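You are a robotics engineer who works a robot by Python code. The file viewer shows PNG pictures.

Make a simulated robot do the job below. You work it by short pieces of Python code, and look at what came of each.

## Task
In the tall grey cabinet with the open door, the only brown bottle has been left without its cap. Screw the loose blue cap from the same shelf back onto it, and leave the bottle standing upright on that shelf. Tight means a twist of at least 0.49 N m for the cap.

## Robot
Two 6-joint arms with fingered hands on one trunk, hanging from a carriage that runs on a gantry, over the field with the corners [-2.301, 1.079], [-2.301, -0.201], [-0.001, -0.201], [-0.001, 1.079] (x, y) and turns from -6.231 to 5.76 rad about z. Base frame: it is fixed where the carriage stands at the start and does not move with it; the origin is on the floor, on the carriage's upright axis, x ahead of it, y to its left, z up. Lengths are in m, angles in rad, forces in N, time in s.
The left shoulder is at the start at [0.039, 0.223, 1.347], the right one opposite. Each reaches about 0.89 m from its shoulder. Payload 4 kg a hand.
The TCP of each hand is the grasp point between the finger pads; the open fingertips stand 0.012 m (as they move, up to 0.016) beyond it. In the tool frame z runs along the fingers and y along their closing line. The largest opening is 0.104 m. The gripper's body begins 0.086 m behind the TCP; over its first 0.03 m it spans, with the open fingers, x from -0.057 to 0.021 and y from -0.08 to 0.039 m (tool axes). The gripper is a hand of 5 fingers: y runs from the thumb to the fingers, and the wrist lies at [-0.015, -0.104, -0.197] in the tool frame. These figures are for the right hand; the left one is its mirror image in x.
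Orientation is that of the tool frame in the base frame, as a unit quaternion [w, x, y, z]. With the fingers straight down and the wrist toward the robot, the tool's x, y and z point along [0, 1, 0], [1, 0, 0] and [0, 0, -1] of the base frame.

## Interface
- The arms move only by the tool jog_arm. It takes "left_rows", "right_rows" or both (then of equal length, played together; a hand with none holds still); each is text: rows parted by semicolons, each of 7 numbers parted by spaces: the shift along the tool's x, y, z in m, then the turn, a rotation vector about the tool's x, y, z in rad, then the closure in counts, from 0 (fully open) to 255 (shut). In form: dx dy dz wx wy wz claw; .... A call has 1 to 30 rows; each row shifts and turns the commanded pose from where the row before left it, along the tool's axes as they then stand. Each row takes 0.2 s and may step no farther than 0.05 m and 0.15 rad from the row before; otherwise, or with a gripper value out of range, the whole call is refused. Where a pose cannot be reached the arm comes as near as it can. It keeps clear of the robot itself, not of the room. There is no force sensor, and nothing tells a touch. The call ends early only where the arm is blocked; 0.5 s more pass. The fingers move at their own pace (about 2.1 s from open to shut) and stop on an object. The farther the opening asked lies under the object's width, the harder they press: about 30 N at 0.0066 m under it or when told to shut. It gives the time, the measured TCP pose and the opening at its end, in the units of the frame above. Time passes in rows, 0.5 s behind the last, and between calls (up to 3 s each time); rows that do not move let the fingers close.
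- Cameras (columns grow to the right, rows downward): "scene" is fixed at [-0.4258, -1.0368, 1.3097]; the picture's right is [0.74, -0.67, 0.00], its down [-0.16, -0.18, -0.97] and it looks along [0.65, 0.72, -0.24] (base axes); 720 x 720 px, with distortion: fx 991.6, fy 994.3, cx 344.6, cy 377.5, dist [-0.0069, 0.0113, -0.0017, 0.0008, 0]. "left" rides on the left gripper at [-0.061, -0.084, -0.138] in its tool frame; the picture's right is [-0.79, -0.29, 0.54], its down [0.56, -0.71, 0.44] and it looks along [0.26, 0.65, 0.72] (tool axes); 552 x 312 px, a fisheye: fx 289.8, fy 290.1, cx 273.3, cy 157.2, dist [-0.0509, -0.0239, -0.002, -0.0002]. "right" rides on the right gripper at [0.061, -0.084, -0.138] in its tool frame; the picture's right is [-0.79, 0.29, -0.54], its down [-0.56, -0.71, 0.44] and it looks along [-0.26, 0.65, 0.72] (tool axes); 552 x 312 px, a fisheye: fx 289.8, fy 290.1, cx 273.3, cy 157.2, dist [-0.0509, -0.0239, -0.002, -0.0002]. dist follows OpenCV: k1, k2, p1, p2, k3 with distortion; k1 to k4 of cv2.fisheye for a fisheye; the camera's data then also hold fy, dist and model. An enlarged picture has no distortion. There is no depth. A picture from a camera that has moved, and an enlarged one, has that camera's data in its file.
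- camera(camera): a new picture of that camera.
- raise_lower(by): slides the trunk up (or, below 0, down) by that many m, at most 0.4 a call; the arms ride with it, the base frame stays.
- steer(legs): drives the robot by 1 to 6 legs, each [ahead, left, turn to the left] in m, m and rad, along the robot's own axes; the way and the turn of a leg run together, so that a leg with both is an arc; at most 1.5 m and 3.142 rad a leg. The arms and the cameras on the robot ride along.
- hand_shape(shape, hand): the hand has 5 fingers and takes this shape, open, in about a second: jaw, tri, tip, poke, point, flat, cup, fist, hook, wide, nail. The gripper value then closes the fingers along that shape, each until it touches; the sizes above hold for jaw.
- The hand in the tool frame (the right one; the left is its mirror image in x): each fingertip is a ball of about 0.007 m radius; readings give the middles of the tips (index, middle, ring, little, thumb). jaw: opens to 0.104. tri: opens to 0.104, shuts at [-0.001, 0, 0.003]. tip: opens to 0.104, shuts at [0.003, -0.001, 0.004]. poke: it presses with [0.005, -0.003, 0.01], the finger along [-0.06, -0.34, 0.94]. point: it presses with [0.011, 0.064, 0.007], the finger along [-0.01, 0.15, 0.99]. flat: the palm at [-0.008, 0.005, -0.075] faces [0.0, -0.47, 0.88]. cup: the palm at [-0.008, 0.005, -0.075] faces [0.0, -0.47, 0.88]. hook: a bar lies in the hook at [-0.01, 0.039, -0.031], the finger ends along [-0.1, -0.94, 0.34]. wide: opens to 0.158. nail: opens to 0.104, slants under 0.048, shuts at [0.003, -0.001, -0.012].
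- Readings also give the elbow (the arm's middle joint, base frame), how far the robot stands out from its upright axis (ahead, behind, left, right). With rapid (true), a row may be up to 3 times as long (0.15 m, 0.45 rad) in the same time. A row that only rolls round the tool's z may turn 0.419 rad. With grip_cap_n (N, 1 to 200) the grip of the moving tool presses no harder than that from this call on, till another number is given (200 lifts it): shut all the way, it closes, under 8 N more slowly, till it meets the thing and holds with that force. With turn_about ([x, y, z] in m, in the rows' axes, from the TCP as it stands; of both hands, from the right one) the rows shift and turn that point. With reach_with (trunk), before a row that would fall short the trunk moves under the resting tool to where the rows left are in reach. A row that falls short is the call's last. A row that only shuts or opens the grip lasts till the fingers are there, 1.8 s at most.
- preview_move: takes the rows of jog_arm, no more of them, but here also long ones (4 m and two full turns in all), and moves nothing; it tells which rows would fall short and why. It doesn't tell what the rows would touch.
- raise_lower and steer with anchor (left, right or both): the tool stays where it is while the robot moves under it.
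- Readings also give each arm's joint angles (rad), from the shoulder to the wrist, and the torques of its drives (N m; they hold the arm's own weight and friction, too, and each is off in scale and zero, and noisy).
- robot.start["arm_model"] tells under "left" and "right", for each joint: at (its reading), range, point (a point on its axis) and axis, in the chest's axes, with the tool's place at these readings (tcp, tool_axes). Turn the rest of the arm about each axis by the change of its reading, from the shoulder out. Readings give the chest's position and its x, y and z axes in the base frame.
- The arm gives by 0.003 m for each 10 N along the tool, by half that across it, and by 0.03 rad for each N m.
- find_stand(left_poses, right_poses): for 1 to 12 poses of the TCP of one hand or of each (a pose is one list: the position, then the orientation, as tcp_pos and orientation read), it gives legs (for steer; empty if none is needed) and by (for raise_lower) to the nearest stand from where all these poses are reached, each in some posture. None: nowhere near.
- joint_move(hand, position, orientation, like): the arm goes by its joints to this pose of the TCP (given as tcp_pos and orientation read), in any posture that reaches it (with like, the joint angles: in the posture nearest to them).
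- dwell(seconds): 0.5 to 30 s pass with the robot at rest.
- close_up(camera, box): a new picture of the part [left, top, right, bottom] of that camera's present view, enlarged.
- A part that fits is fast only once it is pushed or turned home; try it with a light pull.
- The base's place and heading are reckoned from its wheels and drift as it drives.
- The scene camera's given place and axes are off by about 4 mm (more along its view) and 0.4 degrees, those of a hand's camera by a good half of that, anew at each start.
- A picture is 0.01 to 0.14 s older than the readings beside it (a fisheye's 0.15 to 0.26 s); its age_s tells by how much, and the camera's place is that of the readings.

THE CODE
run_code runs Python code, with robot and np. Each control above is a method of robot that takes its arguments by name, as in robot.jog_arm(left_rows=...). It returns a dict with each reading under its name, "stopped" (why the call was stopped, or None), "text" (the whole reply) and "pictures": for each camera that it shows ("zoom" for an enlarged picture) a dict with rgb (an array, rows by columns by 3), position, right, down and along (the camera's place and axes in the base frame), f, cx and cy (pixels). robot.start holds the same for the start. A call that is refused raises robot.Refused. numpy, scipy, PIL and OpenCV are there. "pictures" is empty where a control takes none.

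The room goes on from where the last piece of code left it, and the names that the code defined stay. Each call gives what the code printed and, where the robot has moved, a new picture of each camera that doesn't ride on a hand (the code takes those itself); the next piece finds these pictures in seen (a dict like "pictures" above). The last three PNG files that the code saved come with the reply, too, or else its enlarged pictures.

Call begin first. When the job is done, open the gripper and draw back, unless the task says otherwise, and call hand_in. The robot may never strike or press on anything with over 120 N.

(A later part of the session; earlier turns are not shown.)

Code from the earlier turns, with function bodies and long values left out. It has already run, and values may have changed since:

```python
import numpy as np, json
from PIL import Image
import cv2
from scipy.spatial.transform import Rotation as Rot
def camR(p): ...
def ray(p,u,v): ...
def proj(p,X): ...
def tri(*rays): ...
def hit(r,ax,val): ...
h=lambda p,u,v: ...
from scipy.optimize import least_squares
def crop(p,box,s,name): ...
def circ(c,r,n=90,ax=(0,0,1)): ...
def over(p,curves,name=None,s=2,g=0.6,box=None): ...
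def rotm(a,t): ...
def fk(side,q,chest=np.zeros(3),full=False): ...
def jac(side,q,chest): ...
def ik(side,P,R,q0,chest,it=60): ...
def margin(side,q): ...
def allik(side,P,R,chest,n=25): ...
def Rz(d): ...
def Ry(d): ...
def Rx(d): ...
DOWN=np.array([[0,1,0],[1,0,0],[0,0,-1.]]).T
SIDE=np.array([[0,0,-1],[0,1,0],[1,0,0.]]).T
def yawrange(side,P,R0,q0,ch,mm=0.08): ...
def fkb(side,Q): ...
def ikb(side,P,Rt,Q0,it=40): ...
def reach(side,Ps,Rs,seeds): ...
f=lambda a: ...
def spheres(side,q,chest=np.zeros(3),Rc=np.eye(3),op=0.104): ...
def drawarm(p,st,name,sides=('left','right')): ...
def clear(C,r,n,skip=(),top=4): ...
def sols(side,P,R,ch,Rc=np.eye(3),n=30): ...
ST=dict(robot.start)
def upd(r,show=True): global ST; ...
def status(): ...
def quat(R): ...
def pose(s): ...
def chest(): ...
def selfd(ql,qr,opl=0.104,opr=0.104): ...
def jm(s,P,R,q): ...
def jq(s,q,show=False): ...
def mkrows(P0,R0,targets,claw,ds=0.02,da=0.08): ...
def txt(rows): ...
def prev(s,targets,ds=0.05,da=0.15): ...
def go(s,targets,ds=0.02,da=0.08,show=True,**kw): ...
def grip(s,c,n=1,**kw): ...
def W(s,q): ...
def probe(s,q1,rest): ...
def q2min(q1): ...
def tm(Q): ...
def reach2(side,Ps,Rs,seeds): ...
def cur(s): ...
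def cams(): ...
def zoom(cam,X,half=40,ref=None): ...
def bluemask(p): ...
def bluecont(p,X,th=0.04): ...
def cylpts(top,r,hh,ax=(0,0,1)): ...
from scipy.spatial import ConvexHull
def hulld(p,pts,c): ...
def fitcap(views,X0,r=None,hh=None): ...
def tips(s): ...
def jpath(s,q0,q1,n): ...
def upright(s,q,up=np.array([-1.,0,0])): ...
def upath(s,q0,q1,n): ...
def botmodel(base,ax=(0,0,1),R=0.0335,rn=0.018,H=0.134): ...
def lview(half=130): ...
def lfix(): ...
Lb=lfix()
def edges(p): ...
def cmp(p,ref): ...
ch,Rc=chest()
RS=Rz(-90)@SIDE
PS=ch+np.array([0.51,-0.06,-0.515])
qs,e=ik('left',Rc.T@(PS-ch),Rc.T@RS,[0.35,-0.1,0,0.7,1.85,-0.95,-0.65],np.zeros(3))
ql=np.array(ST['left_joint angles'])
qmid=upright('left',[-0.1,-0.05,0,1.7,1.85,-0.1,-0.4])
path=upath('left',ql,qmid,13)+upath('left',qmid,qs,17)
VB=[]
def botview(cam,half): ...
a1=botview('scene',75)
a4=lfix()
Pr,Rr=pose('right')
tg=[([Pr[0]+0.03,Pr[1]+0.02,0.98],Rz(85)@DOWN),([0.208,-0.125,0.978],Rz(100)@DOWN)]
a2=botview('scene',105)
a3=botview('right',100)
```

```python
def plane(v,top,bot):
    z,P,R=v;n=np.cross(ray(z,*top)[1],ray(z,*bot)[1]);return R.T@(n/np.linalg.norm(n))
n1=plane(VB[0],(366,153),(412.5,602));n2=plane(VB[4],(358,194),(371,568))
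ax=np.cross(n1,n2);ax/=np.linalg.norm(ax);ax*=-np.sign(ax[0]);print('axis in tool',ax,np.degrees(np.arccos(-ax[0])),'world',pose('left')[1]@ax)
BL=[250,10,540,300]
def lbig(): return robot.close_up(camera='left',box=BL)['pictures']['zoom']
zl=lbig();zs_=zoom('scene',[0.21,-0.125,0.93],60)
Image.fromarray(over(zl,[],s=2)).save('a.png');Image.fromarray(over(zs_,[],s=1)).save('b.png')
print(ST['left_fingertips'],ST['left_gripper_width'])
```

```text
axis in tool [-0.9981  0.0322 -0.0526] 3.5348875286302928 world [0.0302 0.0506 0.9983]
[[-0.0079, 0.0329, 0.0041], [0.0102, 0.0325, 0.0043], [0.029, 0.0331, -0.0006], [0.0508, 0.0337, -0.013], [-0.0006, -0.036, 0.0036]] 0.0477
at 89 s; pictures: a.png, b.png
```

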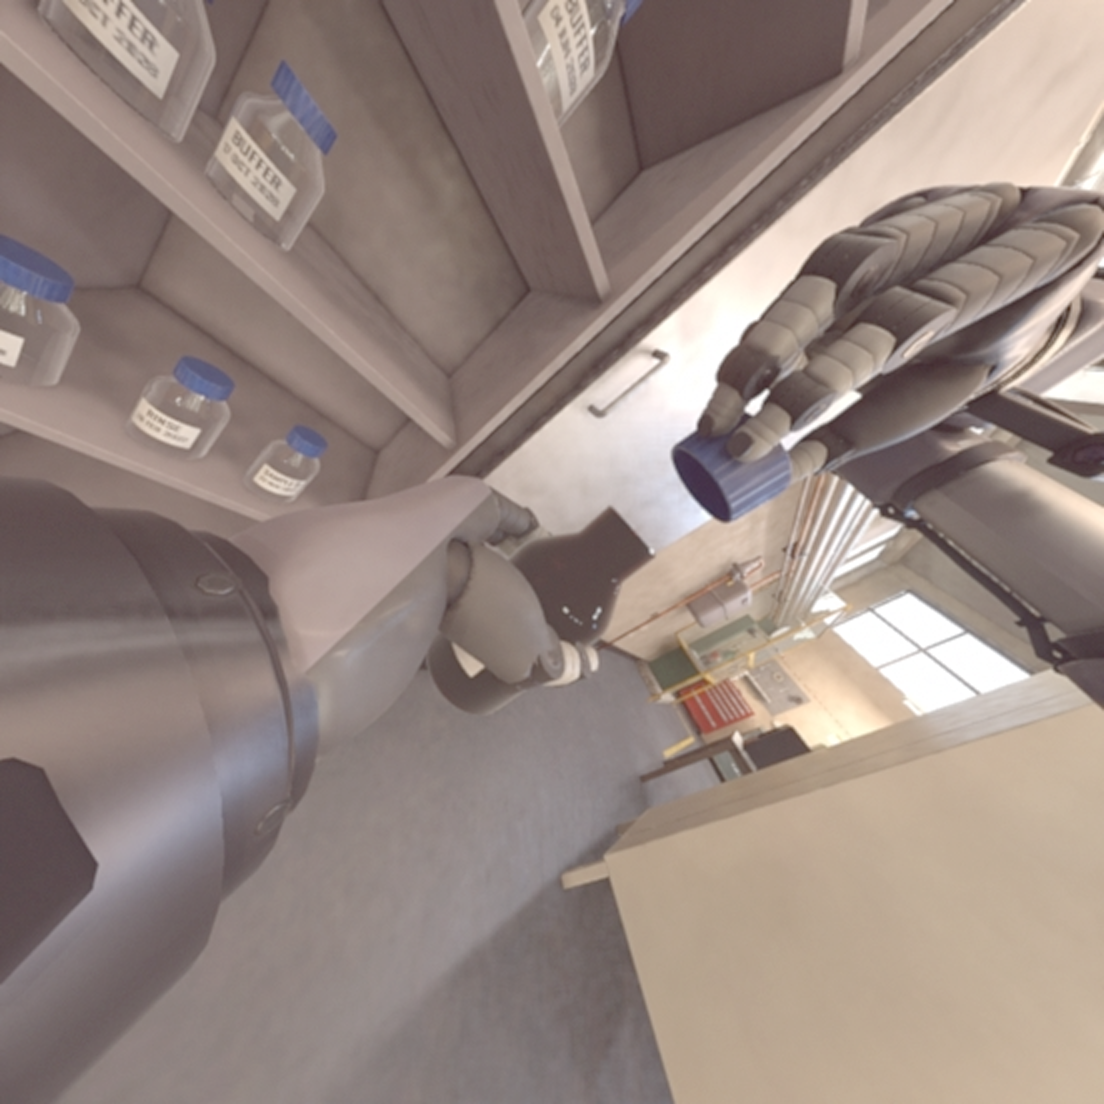

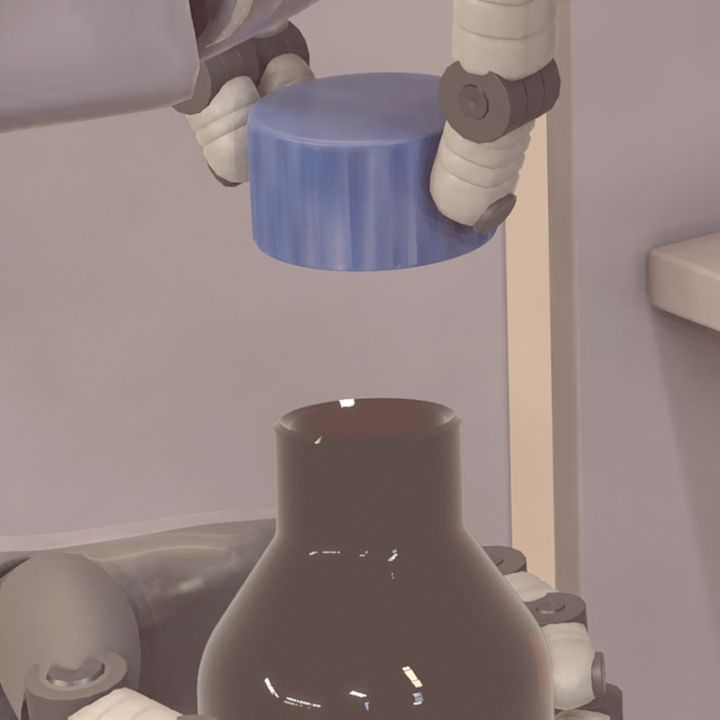

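```python
from scipy.ndimage import map_coordinates
Pl,Rl=pose('left');aw=Rl@ax
dR=Rot.from_rotvec(np.cross(aw,[0,0,1.])).as_matrix()
mouth=Pl+Rl@np.array([-0.064,0.003,-0.017])
tg=[(mouth+dR@(Pl-mouth),dR@Rl)]
prev('left',tg);go('left',tg,da=0.02)
upd(robot.dwell(seconds=0.5),False)
def views(X):
    return [zoom('scene',np.array(X)-[0,0,0.035],105),robot.close_up(camera='left',box=[300,10,490,200])['pictures']['zoom'],robot.close_up(camera='left',box=[140,60,392,312])['pictures']['zoom'],zoom('right',np.array(X)+[0,0,0.005],90)]
def unit(a): a=np.array([a[0],a[1],1.]);return a/np.linalg.norm(a)
def silh(p,top,ax,segs,arcs):
    # side lines (d0,d1,r) below top, and outer arcs (d,r,sign): points and inner reference points
    o=np.array(p['position']);pts=[];inn=[]
    v=o-top;v=v-ax*(v@ax);D=np.linalg.norm(v);v=v/D;w=np.cross(ax,v)
    for d0,d1,r,n in segs:
        c=r/D;s=np.sqrt(1-c*c)
        for sg in(1,-1):
            for d in np.linspace(d0,d1,n):
                e=v*c+w*s*sg;X=top-ax*d+r*e;pts.append(X);inn.append(X+ax*0.001)
    for d,r,sg in arcs:
        cen=top-ax*d;far=np.sign((o-cen)@ax)*sg
        for t in np.linspace(-1.1,1.1,15):
            X=cen+r*(-far*v*np.cos(t)+w*np.sin(t));pts.append(X);inn.append(cen+r*(-far*v*np.cos(t+0.02)+w*np.sin(t+0.02)))
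    a=proj(p,pts);b=proj(p,inn);t=b-a;t/=np.linalg.norm(t,axis=1)[:,None];return a,np.stack([-t[:,1],t[:,0]],1)
def findedge(img,a,n,rng):
    s=np.arange(-rng,rng+0.01,0.5);X=a[:,None]+s[None,:,None]*n[:,None]
    prof=np.stack([map_coordinates(img[...,c],[X[...,1],X[...,0]],order=1,mode='nearest') for c in range(img.shape[2])],-1)
    g=np.linalg.norm(np.gradient(prof,axis=1),axis=2)*np.exp(-0.5*(s/rng/0.9)**2);i=g.argmax(1)
    H,Wd=img.shape[:2];ok=(a[:,0]>3)&(a[:,0]<Wd-3)&(a[:,1]>3)&(a[:,1]<H-3)&(i>0)&(i<len(s)-1)
    return a+s[i][:,None]*n,ok
V=views(mouth)
Image.fromarray(np.vstack([np.hstack([cv2.resize(over(z,[],s=1),(720,720)) for z in V[i:i+2]]) for i in(0,2)])).save('a.png')
for z in V: print(z['f'],z['rgb'].shape)
```

```text
1 rows: every row is in reach
left fingertips at the last pose, as now bent (base frame): [[0.24, -0.142, 0.864], [0.241, -0.141, 0.846], [0.243, -0.136, 0.828], [0.243, -0.122, 0.807], [0.172, -0.14, 0.855]]
left at [ 0.2075 -0.1385  0.8553] err mm [-2.   1.2 -1.2] deg [-0.38  0.01 -0.12] w 0.0477 q [0.295, -0.12, 0.0, 0.852, 1.772, -0.915, -0.578] chest z 1.3715
3392.4 (720, 720, 3)
491.8 (552, 552, 3)
506.7 (552, 552, 3)
718.5 (552, 552, 3)
at 91 s; pictures: scene, a.png
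```

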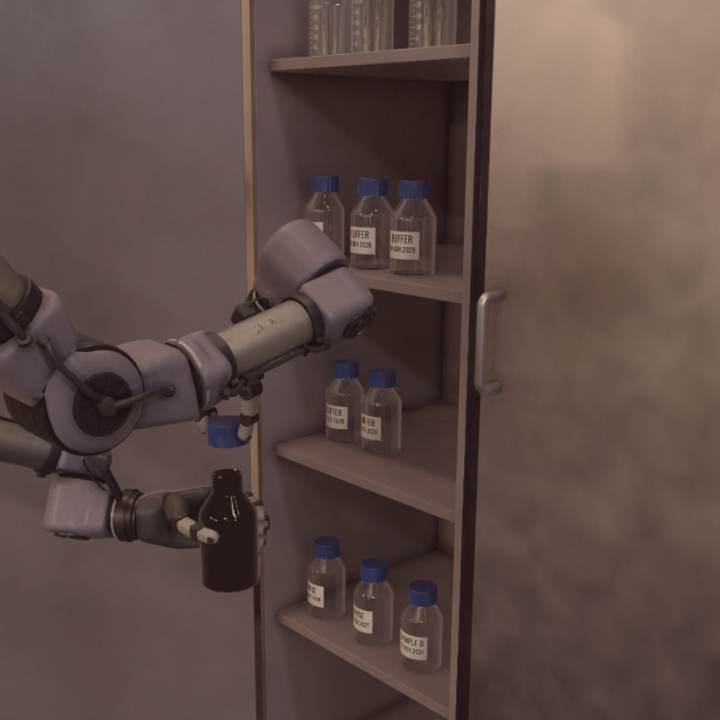

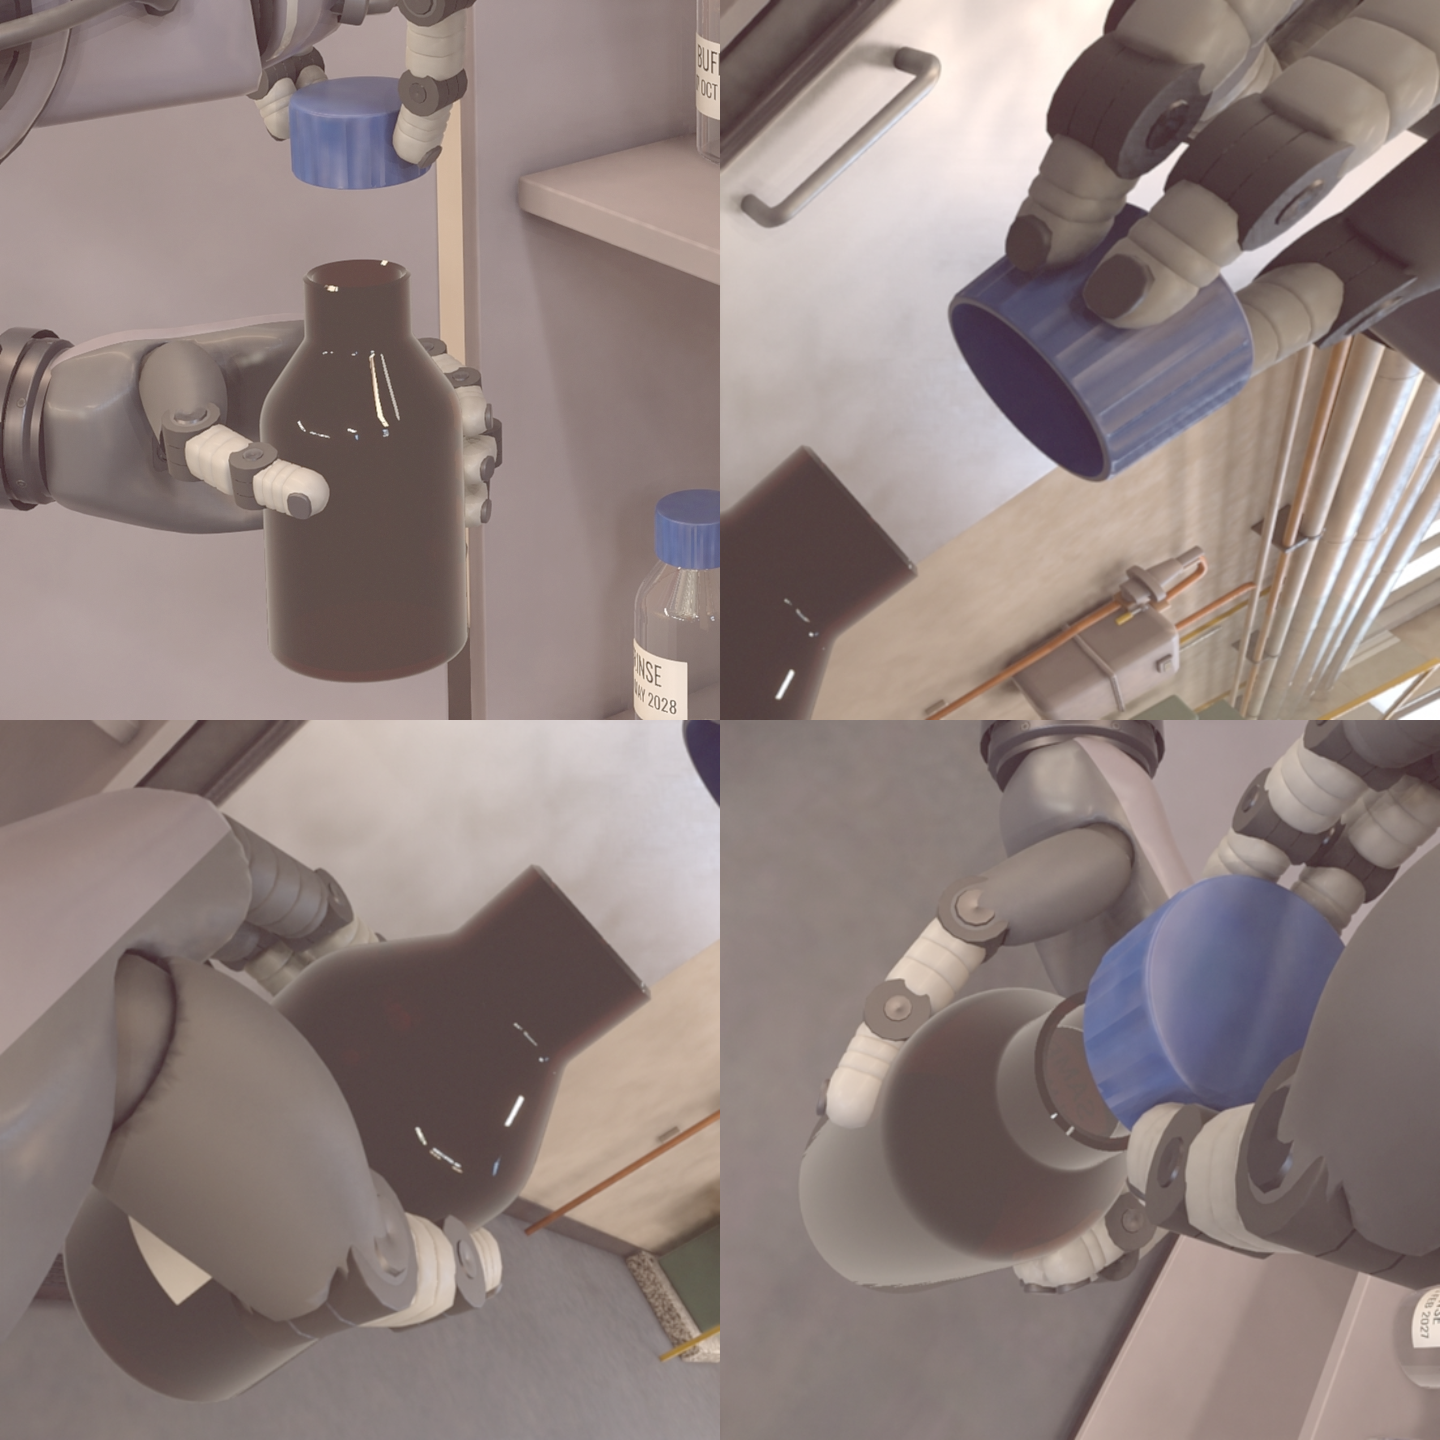

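```python
def shifted(p,d):
    q=dict(p);Rm=camR(p)@Rot.from_rotvec([d[0],d[1],0]).as_matrix();q['right'],q['down'],q['along']=Rm.T;return q
def circd(p,cen,r,ax_,c):
    U=proj(p,circ(cen,r,181,ax_));A,B=U[:-1],U[1:];t=np.clip(((c[:,None]-A)*(B-A)).sum(2)/((B-A)**2).sum(1),0,1)
    return np.linalg.norm(c[:,None]-(A+t[...,None]*(B-A)),axis=2).min(1)
CAMI=[0,1,1,2]
def parts(x):
    bt,ba,ct,ca=x[0:3],unit(x[3:5]),x[5:8],unit(x[8:10]);rn,Rb,H,rc,hc=x[10:15]
    return dict(neck=cylpts(bt,rn,0.022,ba),body=cylpts(bt-ba*(H-0.088),Rb,0.087,ba),cap=cylpts(ct,rc,hc,ca),
                mouth=(bt,rn,ba),captop=(ct,rc-0.0005,ca),capbot=(ct-ca*hc,rc,ca))
def resid(x,V,obs,x0,wshape=1):
    Pp=parts(x);out=[]
    for vi,nm,c in obs:
        p=shifted(V[vi],x[15+2*CAMI[vi]:17+2*CAMI[vi]])
        out.append(circd(p,*Pp[nm],c) if isinstance(Pp[nm],tuple) else hulld(p,Pp[nm],c))
    return np.concatenate(out+[(x[15:21]-x0[15:21])/0.008,(x[10:15]-x0[10:15])/0.001*wshape])
def show(x,V,obs,name='a.png'):
    Pp=parts(x);ims=[]
    for vi,z in enumerate(V):
        a=over(shifted(z,x[15+2*CAMI[vi]:17+2*CAMI[vi]]),[Pp['neck'],Pp['body'],Pp['cap']],s=1)
        for v2,nm,c in obs:
            if v2==vi:
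                for u,v in c: cv2.circle(a,(int(round(u)),int(round(v))),1,(255,0,0),-1)
        ims.append(cv2.resize(a,(720,720)))
    Image.fromarray(np.vstack([np.hstack(ims[:2]),np.hstack(ims[2:])])).save(name)
def report(x):
    bt,ba,ct,ca=x[0:3],unit(x[3:5]),x[5:8],unit(x[8:10]);cb=ct-ca*x[14];d=cb-bt
    print('mouth',bt,'tilt deg',np.degrees(x[3:5]).round(2),'| cap top',ct,'tilt',np.degrees(x[8:10]).round(2))
    print('cap rim rel. mouth: along mm %.1f'%(d@ba*1000),'lateral mm',((d-ba*(d@ba))*1000).round(1),'shape',x[10:15],'cam',np.degrees(x[15:]).round(2))
picks=[(0,'neck',[(305,290),(306,325),(410,285),(411,322),(357,260),(330,263),(385,263)]),
(0,'body',[(261,425),(267,600),(269,640),(465,580),(467,625),(368,682),(320,677),(420,673)]),
(0,'cap',[(290,112),(292,165),(355,77),(320,82),(360,189),(320,184),(400,184),(425,173)]),
(1,'neck',[(40,479),(70,455),(110,468),(150,513),(185,556),(170,594),(135,617)]),
(1,'cap',[(260,277),(240,292),(229,322),(245,365),(290,425),(340,468),(378,481),(430,453),(490,413),(525,385),(533,360)]),
(1,'capbot',[(229,322),(245,365),(290,425),(340,468),(378,481),(392,455),(365,400),(320,345),(270,305)]),
(2,'neck',[(480,195),(515,160),(560,167),(600,215),(635,257),(620,300),(580,328)]),
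(2,'body',[(66,535),(75,580),(110,635),(160,672),(215,680),(260,655),(290,637),(290,262)]),
(3,'mouth',[(345,278),(322,305),(315,335),(325,380),(355,415),(395,431)]),
(3,'cap',[(420,205),(385,242),(366,290),(368,330),(385,378),(470,165),(520,155),(570,168),(605,197)]),
(3,'captop',[(435,205),(424,255),(435,310),(470,360),(520,388)]),
(3,'body',[(80,465),(90,510),(125,550),(170,566),(240,553),(90,420)])]
obs=[(vi,nm,(np.array(c,float)+.5)*V[vi]['rgb'].shape[0]/720-.5) for vi,nm,c in picks]
x0=np.r_[0.21,-0.125,0.921,0,0,0.209,-0.125,0.985,0,0,0.018,0.034,0.134,0.0225,0.025,np.zeros(6)]
s=least_squares(resid,x0,args=(V,obs,x0),loss='soft_l1',f_scale=1.5,x_scale=np.r_[[1e-3]*3,[1e-2]*2,[1e-3]*3,[1e-2]*2,[1e-3]*5,[1e-2]*6])
XF=s.x;report(XF);print(np.abs(s.fun).mean());show(XF,V,obs);print(pose('right'))
```

```text
mouth [ 0.2068 -0.1206  0.9185] tilt deg [2.06 2.45] | cap top [ 0.208  -0.1232  0.9815] tilt [ 0.42 -1.5 ]
cap rim rel. mouth: along mm 38.2 lateral mm [-0.3 -3.5  0.2] shape [0.0181 0.0345 0.1353 0.023  0.0248] cam [ 0.02 -0.26 -1.59 -0.46  0.16 -0.36]
1.072106412763878
(array([ 0.2091, -0.125 ,  0.9765]), array([[-0.9862, -0.1654,  0.0002],
       [-0.1654,  0.9862, -0.002 ],
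       [ 0.0002, -0.002 , -1.    ]]))
at 91 s; pictures: a.png
```

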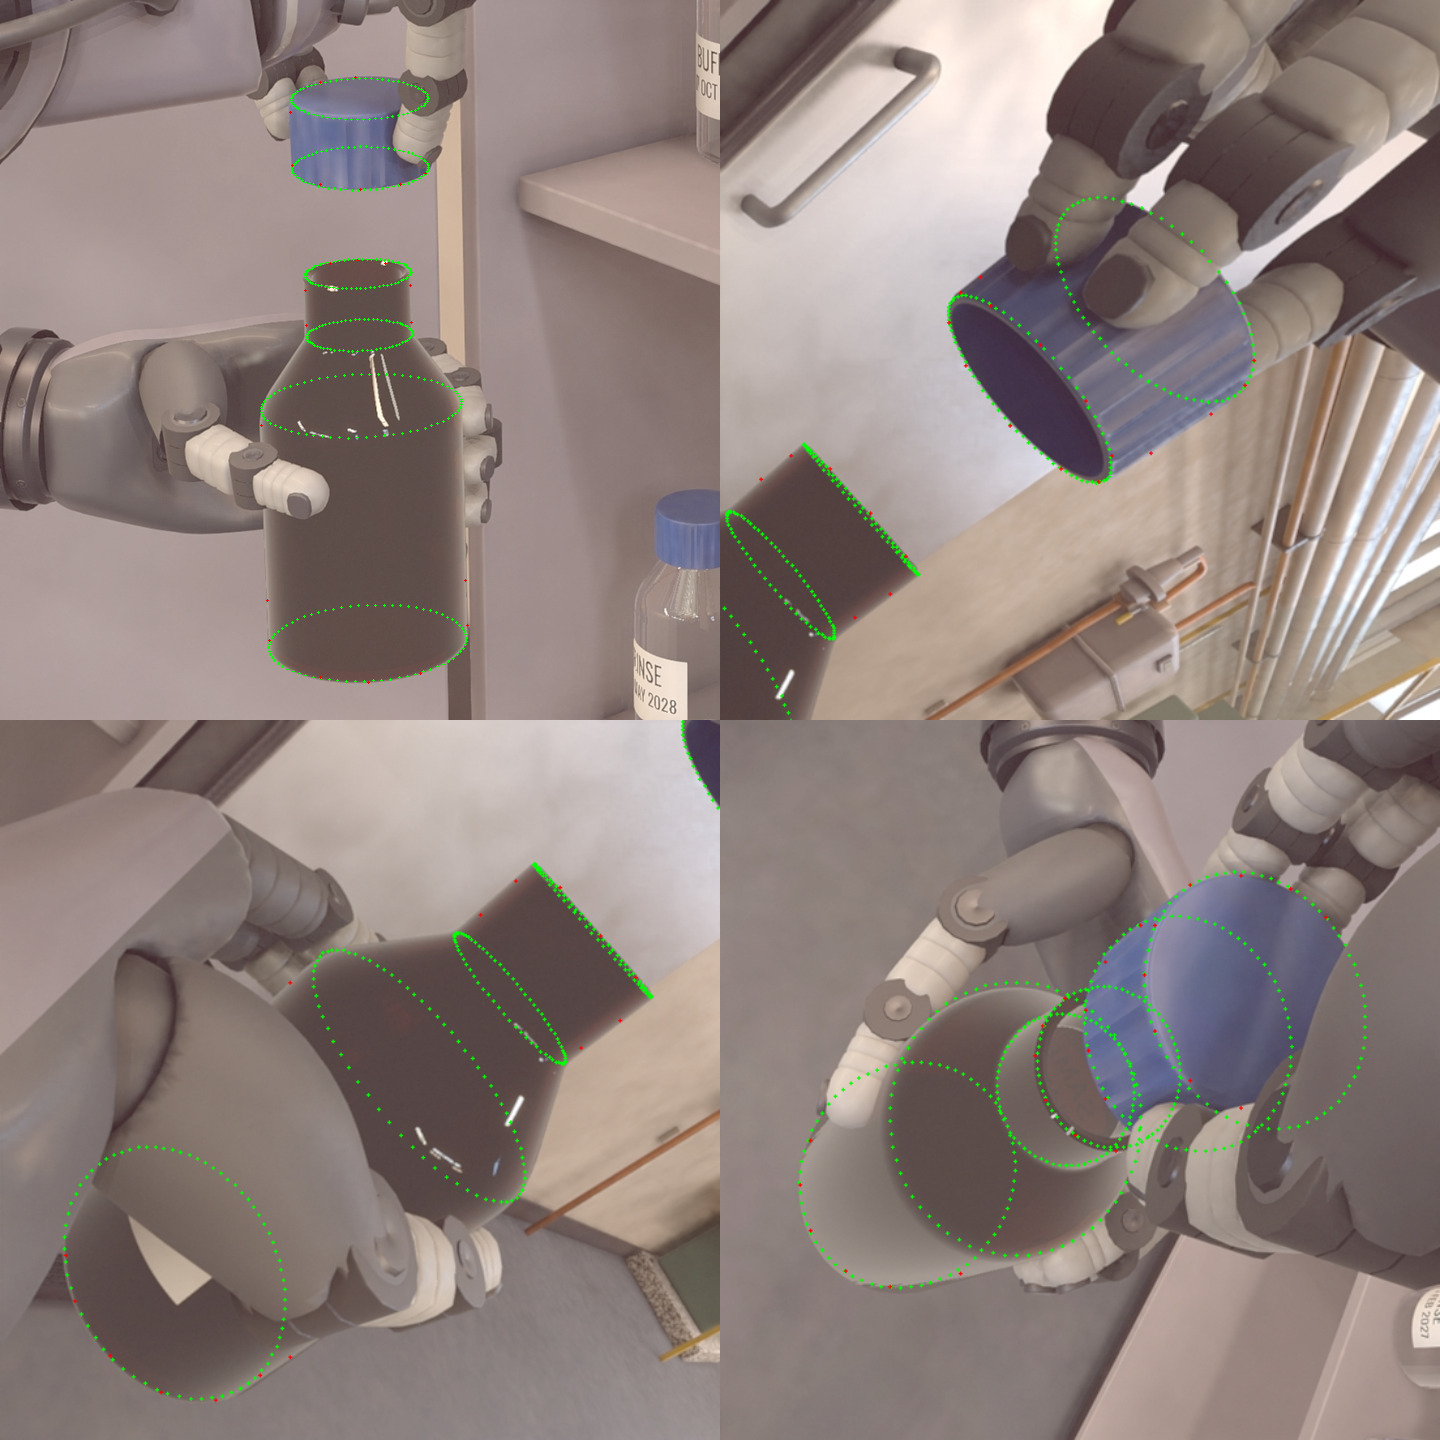

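```python
XS=np.r_[[1e-3]*3,[1e-2]*2,[1e-3]*3,[1e-2]*2,[1e-3]*5,[1e-2]*6]
def snap(x,V,obs,rng=6):
    # move each sample to the model, then search the strongest edge along the model's normal
    Pp=parts(x);out=[]
    for vi,nm,c in obs:
        p=shifted(V[vi],x[15+2*CAMI[vi]:17+2*CAMI[vi]])
        if isinstance(Pp[nm],tuple): U=proj(p,circ(Pp[nm][0],Pp[nm][1],181,Pp[nm][2]))
        else: U=proj(p,Pp[nm]);U=U[ConvexHull(U).vertices];U=np.vstack([U,U[:1]])
        A,B=U[:-1],U[1:];t=np.clip(((c[:,None]-A)*(B-A)).sum(2)/np.maximum(((B-A)**2).sum(1),1e-9),0,1);Q=A+t[...,None]*(B-A)
        i=np.linalg.norm(c[:,None]-Q,axis=2).argmin(1);a=Q[np.arange(len(c)),i];tt=(B-A)[i];tt/=np.linalg.norm(tt,axis=1)[:,None]
        img=cv2.GaussianBlur((255*(V[vi]['rgb']/255.)**0.6).astype(np.float32),(0,0),1.2)
        a=np.vstack([a,a+3*tt,a-3*tt]);tt=np.vstack([tt]*3)
        e,ok=findedge(img,a,np.stack([-tt[:,1],tt[:,0]],1),rng)
        if ok.any(): out.append((vi,nm,e[ok]))
    return out
def track(x,V,obs,rngs=(8,5)):
    xp=x.copy()
    for rng in rngs:
        o=snap(x,V,obs,rng)
        s=least_squares(resid,x,args=(V,o,xp,5),loss='cauchy',f_scale=1.0,x_scale=XS,max_nfev=25);x=s.x
    report(x);return x,o
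X1,o=track(XF,V,obs)
Lc=lfix()
for k in range(2):
    upd(robot.dwell(seconds=10),False)
    V=views(mouth);X1,o=track(X1,V,obs);print(ST['left_gripper_width'],ST['left_fingertips'])
show(X1,V,o)
Image.fromarray(cmp(lfix(),Lc)).save('b.png')
```

```text
mouth [ 0.2043 -0.1216  0.9193] tilt deg [2.25 2.66] | cap top [ 0.2061 -0.1239  0.9821] tilt [ 0.03 -0.4 ]
cap rim rel. mouth: along mm 38.0 lateral mm [ 0.3 -3.9  0.2] shape [0.0182 0.0342 0.1352 0.0232 0.0247] cam [ 0.02 -0.3  -2.29  0.35  0.58 -0.82]
mouth [ 0.2047 -0.1209  0.9195] tilt deg [2.34 2.92] | cap top [ 0.2066 -0.1237  0.9823] tilt [0.39 0.13]
cap rim rel. mouth: along mm 38.1 lateral mm [ 0.2 -4.8  0.2] shape [0.0182 0.0342 0.1353 0.0233 0.0246] cam [ 0.04 -0.29 -2.16  0.42  0.59 -0.78]
0.0477 [[-0.0083, 0.0328, 0.0044], [0.0102, 0.0325, 0.0043], [0.029, 0.0331, -0.0006], [0.0508, 0.0337, -0.013], [-0.001, -0.0364, 0.002]]
mouth [ 0.2045 -0.1208  0.9186] tilt deg [2.56 3.18] | cap top [ 0.206  -0.1237  0.9817] tilt [-0.48  0.54]
cap rim rel. mouth: along mm 37.9 lateral mm [-0.1 -5.2  0.3] shape [0.0182 0.0343 0.1353 0.0232 0.0249] cam [-0.01 -0.3  -2.41  0.28  0.57 -0.91]
0.0472 [[-0.0091, 0.0331, 0.0043], [0.0102, 0.0325, 0.0043], [0.029, 0.0331, -0.0006], [0.0508, 0.0337, -0.013], [-0.001, -0.0364, 0.002]]
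at 111 s; pictures: scene, a.png, b.png
```

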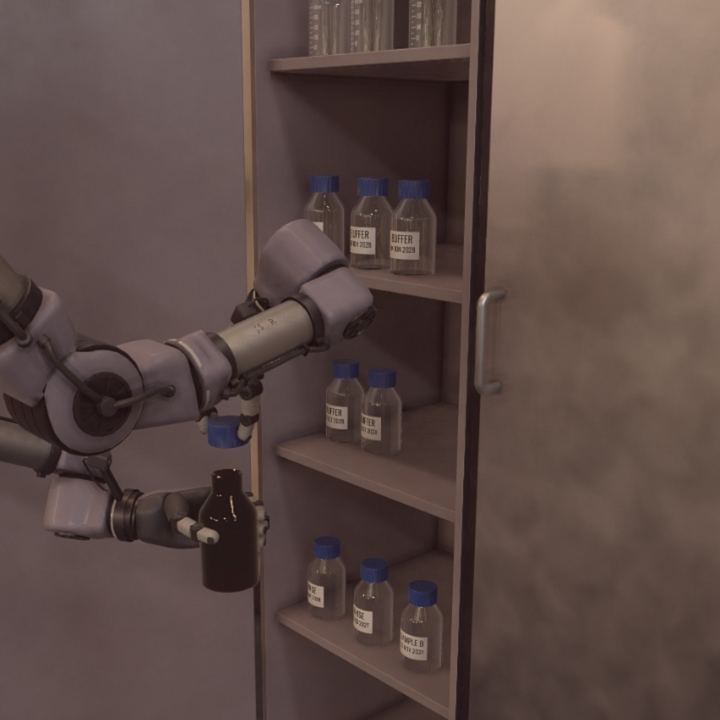

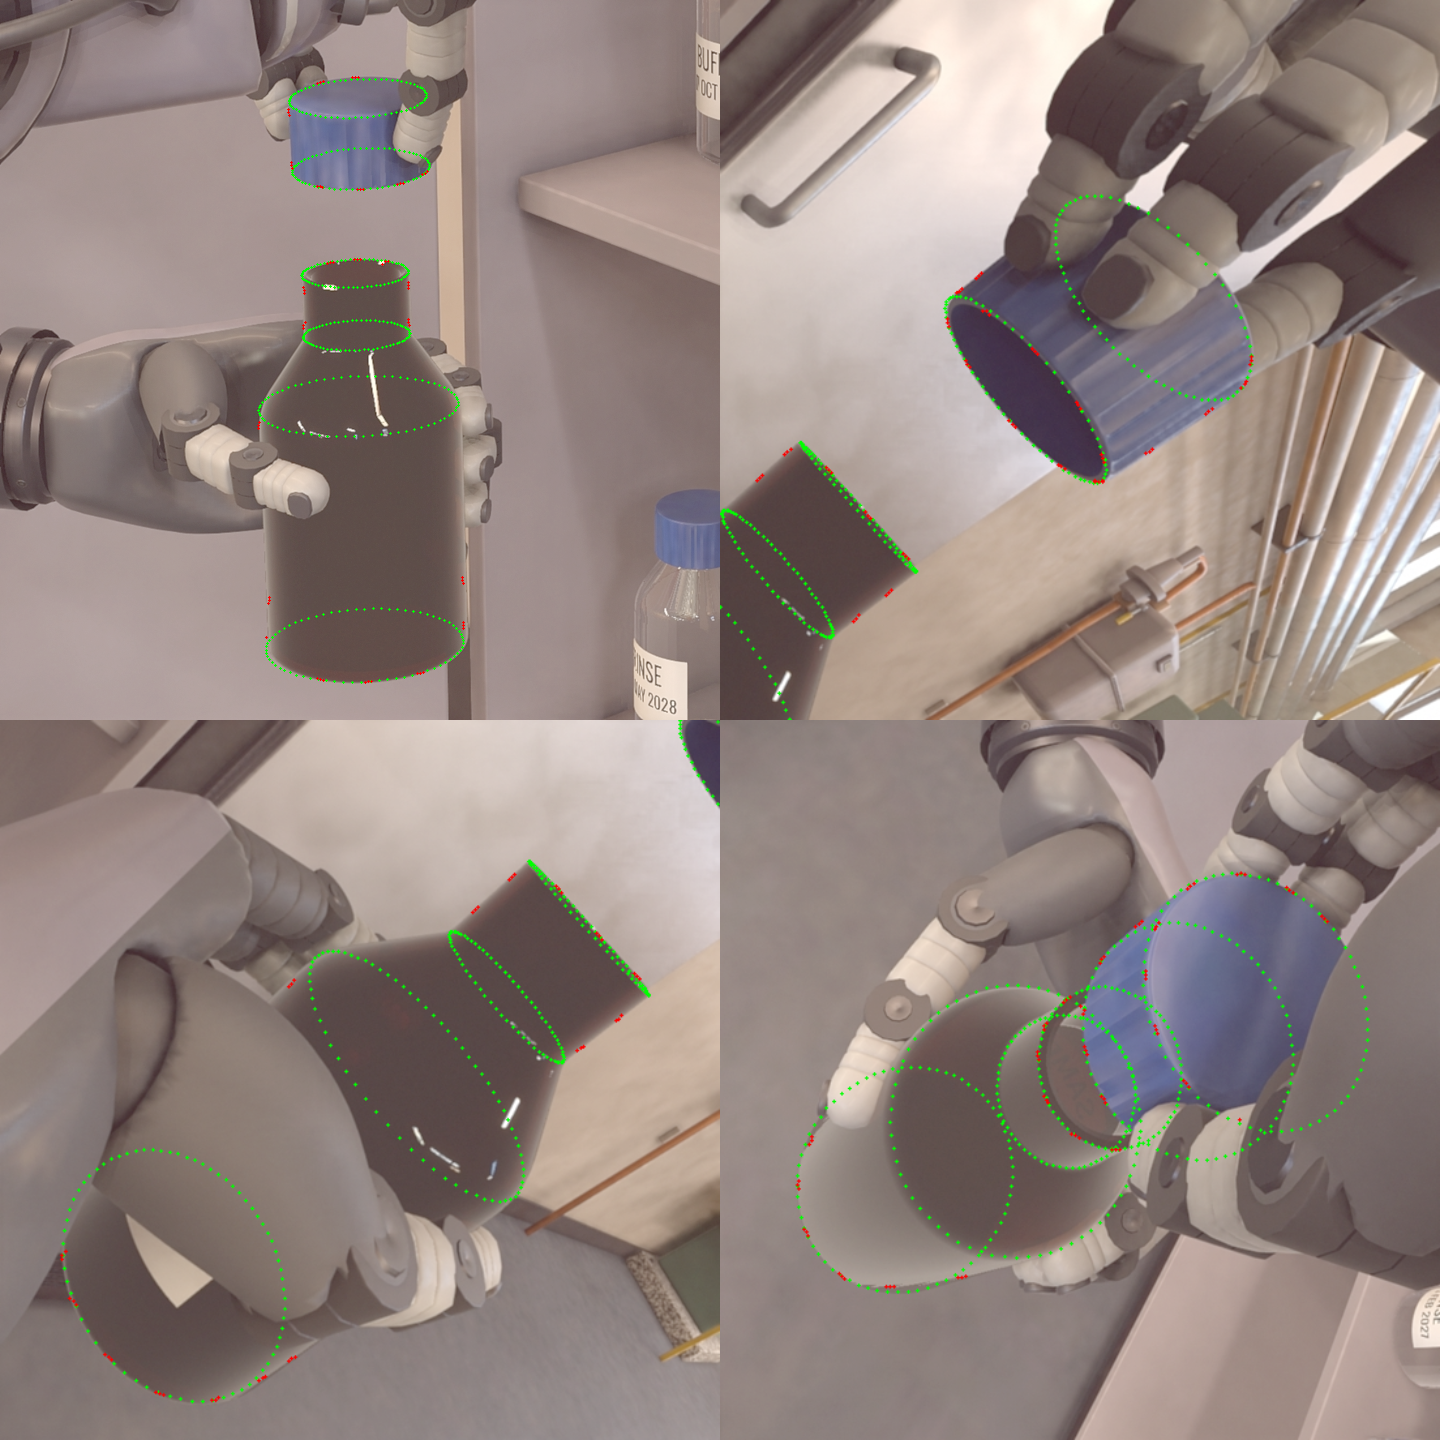

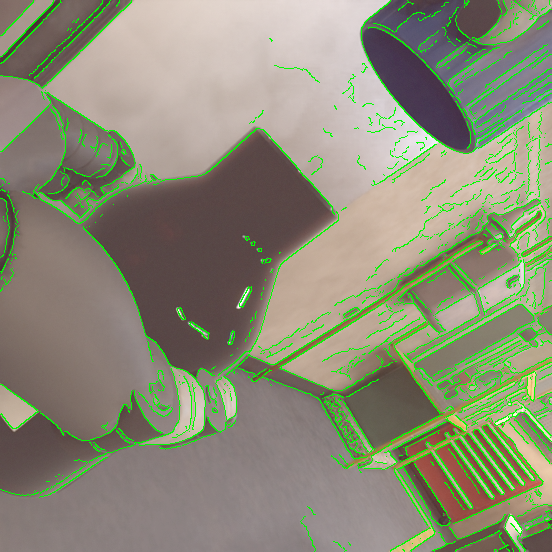

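```python
def shifted(p,d):
    q=dict(p);R0=camR(p);Rm=R0@Rot.from_rotvec(d[:3]).as_matrix();q['right'],q['down'],q['along']=Rm.T;q['position']=np.array(p['position'])+R0@np.array(d[3:6]);return q
CP=np.r_[[0.006]*3,[0.004]*3,[0.004]*3,[0.0025]*3,[0.004]*3,[0.0025]*3]
def cam_(x,V,vi): return shifted(V[vi],x[15+6*CAMI[vi]:21+6*CAMI[vi]])
def resid(x,V,obs,x0,wshape=1):
    Pp=parts(x);out=[]
    for vi,nm,c in obs:
        p=cam_(x,V,vi);out.append(circd(p,*Pp[nm],c) if isinstance(Pp[nm],tuple) else hulld(p,Pp[nm],c))
    return np.concatenate(out+[np.repeat(x[15:]/CP,2),(x[10:15]-x0[10:15])/0.001*wshape])
XS=np.r_[[1e-3]*3,[1e-2]*2,[1e-3]*3,[1e-2]*2,[1e-3]*5,CP]
def show(x,V,obs,name='a.png'):
    Pp=parts(x);ims=[]
    for vi,z in enumerate(V):
        a=over(cam_(x,V,vi),[Pp['neck'],Pp['body'],Pp['cap']],s=1)
        for v2,nm,c in obs:
            if v2==vi:
                for u,v in c: cv2.circle(a,(int(round(u)),int(round(v))),1,(255,0,0),-1)
        ims.append(cv2.resize(a,(720,720)))
    Image.fromarray(np.vstack([np.hstack(ims[:2]),np.hstack(ims[2:4])])).save(name)
def report(x):
    bt,ba,ct,ca=x[0:3],unit(x[3:5]),x[5:8],unit(x[8:10]);cb=ct-ca*x[14];d=cb-bt
    print('mouth',bt,'tilt deg',np.degrees(x[3:5]).round(2),'| cap top',ct,'tilt',np.degrees(x[8:10]).round(2))
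    print('cap rim rel. mouth: along mm %.1f'%(d@ba*1000),'lateral mm',((d-ba*(d@ba))*1000).round(1),'shape',x[10:15],'cam',(x[15:]/CP).round(1))
x0=np.r_[X1[:15],np.zeros(18)]
s=least_squares(resid,x0,args=(V,o,x0),loss='soft_l1',f_scale=1.5,x_scale=XS,max_nfev=40);X2=s.x;report(X2);print(np.abs(s.fun).mean())
zm=zoom('scene',X2[:3],25)
Image.fromarray(over(zm,[],s=1,g=0.45)).save('b.png')
Image.fromarray(over(shifted(zm,X2[15:21]),[parts(X2)['neck']],s=1,g=0.45)).save('c.png')
```

```text
mouth [ 0.2091 -0.1198  0.9198] tilt deg [1.9  3.21] | cap top [ 0.2098 -0.1229  0.9838] tilt [-1.55  1.02]
cap rim rel. mouth: along mm 38.3 lateral mm [ 0.1 -5.7  0.3] shape [0.0183 0.0342 0.1355 0.0234 0.0254] cam [ 0.6 -0.3 -0.7 -0.3  0.3  0.1 -0.4 -0.6  0.  -0.2  0.6  0.4 -0.3 -0.5  0.2  0.8 -0.3 -0.4]
0.5894826556872905
at 111 s; pictures: b.png, c.png
```

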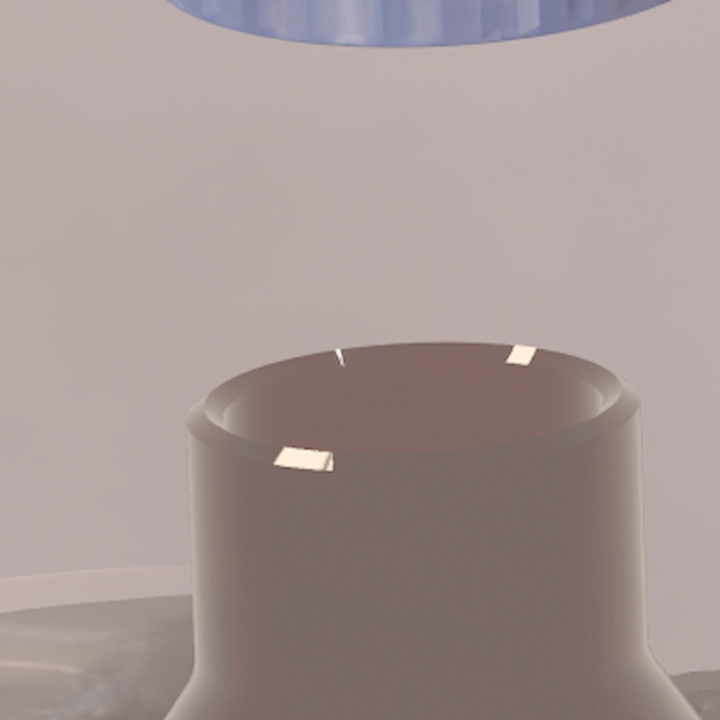

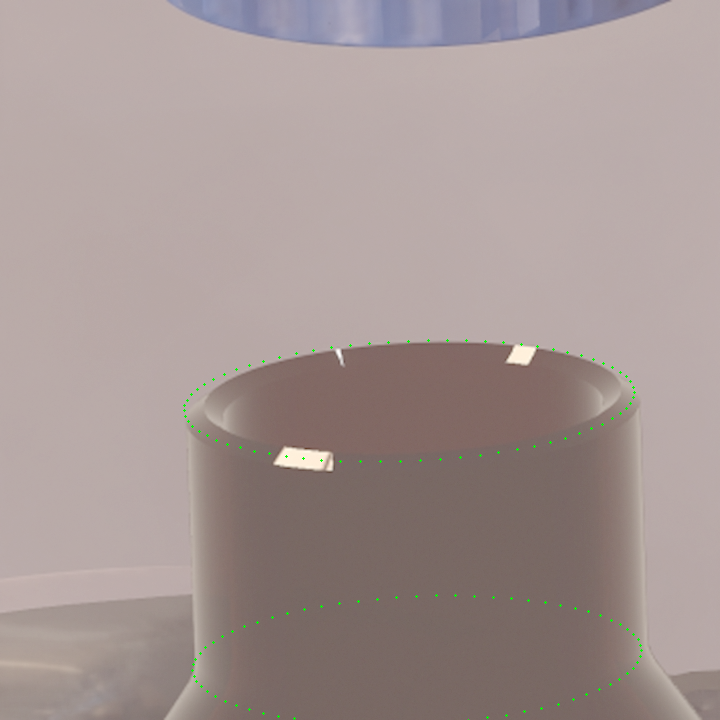

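```python
def carry(x,oldL,newL,oldR,newR):
    x=x.copy()
    for (P0,R0),(P1,R1),i in((oldL,newL,0),(oldR,newR,5)):
        D=R1@R0.T;x[i:i+3]=P1+D@(x[i:i+3]-P0);a=D@unit(x[i+3:i+5]);x[i+3:i+5]=a[:2]/a[2]
    return x
oL,oR=pose('left'),pose('right')
aw=unit(X2[3:5]);dR=Rot.from_rotvec(np.cross(aw,[0,0,1.])).as_matrix();mouth=X2[:3].copy()
tg=[(mouth+[0,-0.004,0]+dR@(oL[0]-mouth),dR@oL[1])]
prev('left',tg);go('left',tg,da=0.02)
tg=[([0.209,-0.125,0.955],Rz(100)@DOWN),([0.209,-0.125,0.955],Rz(128)@DOWN)]
prev('right',tg);go('right',tg,ds=0.01)
upd(robot.dwell(seconds=1),False)
X3=carry(X2,oL,pose('left'),oR,pose('right'));report(X3)
def views(X):
    return [zoom('scene',np.array(X)-[0,0,0.04],105),robot.close_up(camera='left',box=[300,40,460,200])['pictures']['zoom'],robot.close_up(camera='left',box=[140,60,392,312])['pictures']['zoom'],robot.close_up(camera='right',box=[130,122,320,312])['pictures']['zoom']]
V=views(mouth);show(X3,V,[])
```

```text
1 rows: every row is in reach
left fingertips at the last pose, as now bent (base frame): [[0.242, -0.142, 0.865], [0.243, -0.14, 0.846], [0.246, -0.134, 0.828], [0.247, -0.119, 0.808], [0.174, -0.14, 0.853]]
left at [ 0.2108 -0.1388  0.8549] err mm [ 1.2 -0.   0.7] deg [ 0.07  0.13 -0.16] w 0.0472 q [0.278, -0.129, 0.0, 0.908, 1.705, -0.888, -0.576] chest z 1.3715
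5 rows: every row is in reach
right fingertips at the last pose, as now bent (base frame): [[0.187, -0.109, 0.952], [0.2, -0.097, 0.952], [0.233, -0.111, 1.021], [0.247, -0.104, 1.027], [0.227, -0.147, 0.953]]
right at [ 0.2073 -0.1246  0.956 ] err mm [-1.7  0.4  1. ] deg [ 0.15 -0.07  0.28] w 0.0389 q [0.702, -0.086, 0.0, 0.932, -2.639, 1.977, 1.098] chest z 1.3715
mouth [ 0.2103 -0.1236  0.9202] tilt deg [0.   0.05] | cap top [ 0.2071 -0.1222  0.9633] tilt [-1.85 -0.09]
cap rim rel. mouth: along mm 17.7 lateral mm [-2.3  1.4 -0. ] shape [0.0183 0.0342 0.1355 0.0234 0.0254] cam [ 0.6 -0.3 -0.7 -0.3  0.3  0.1 -0.4 -0.6  0.  -0.2  0.6  0.4 -0.3 -0.5  0.2  0.8 -0.3 -0.4]
at 116 s; pictures: scene, a.png
```

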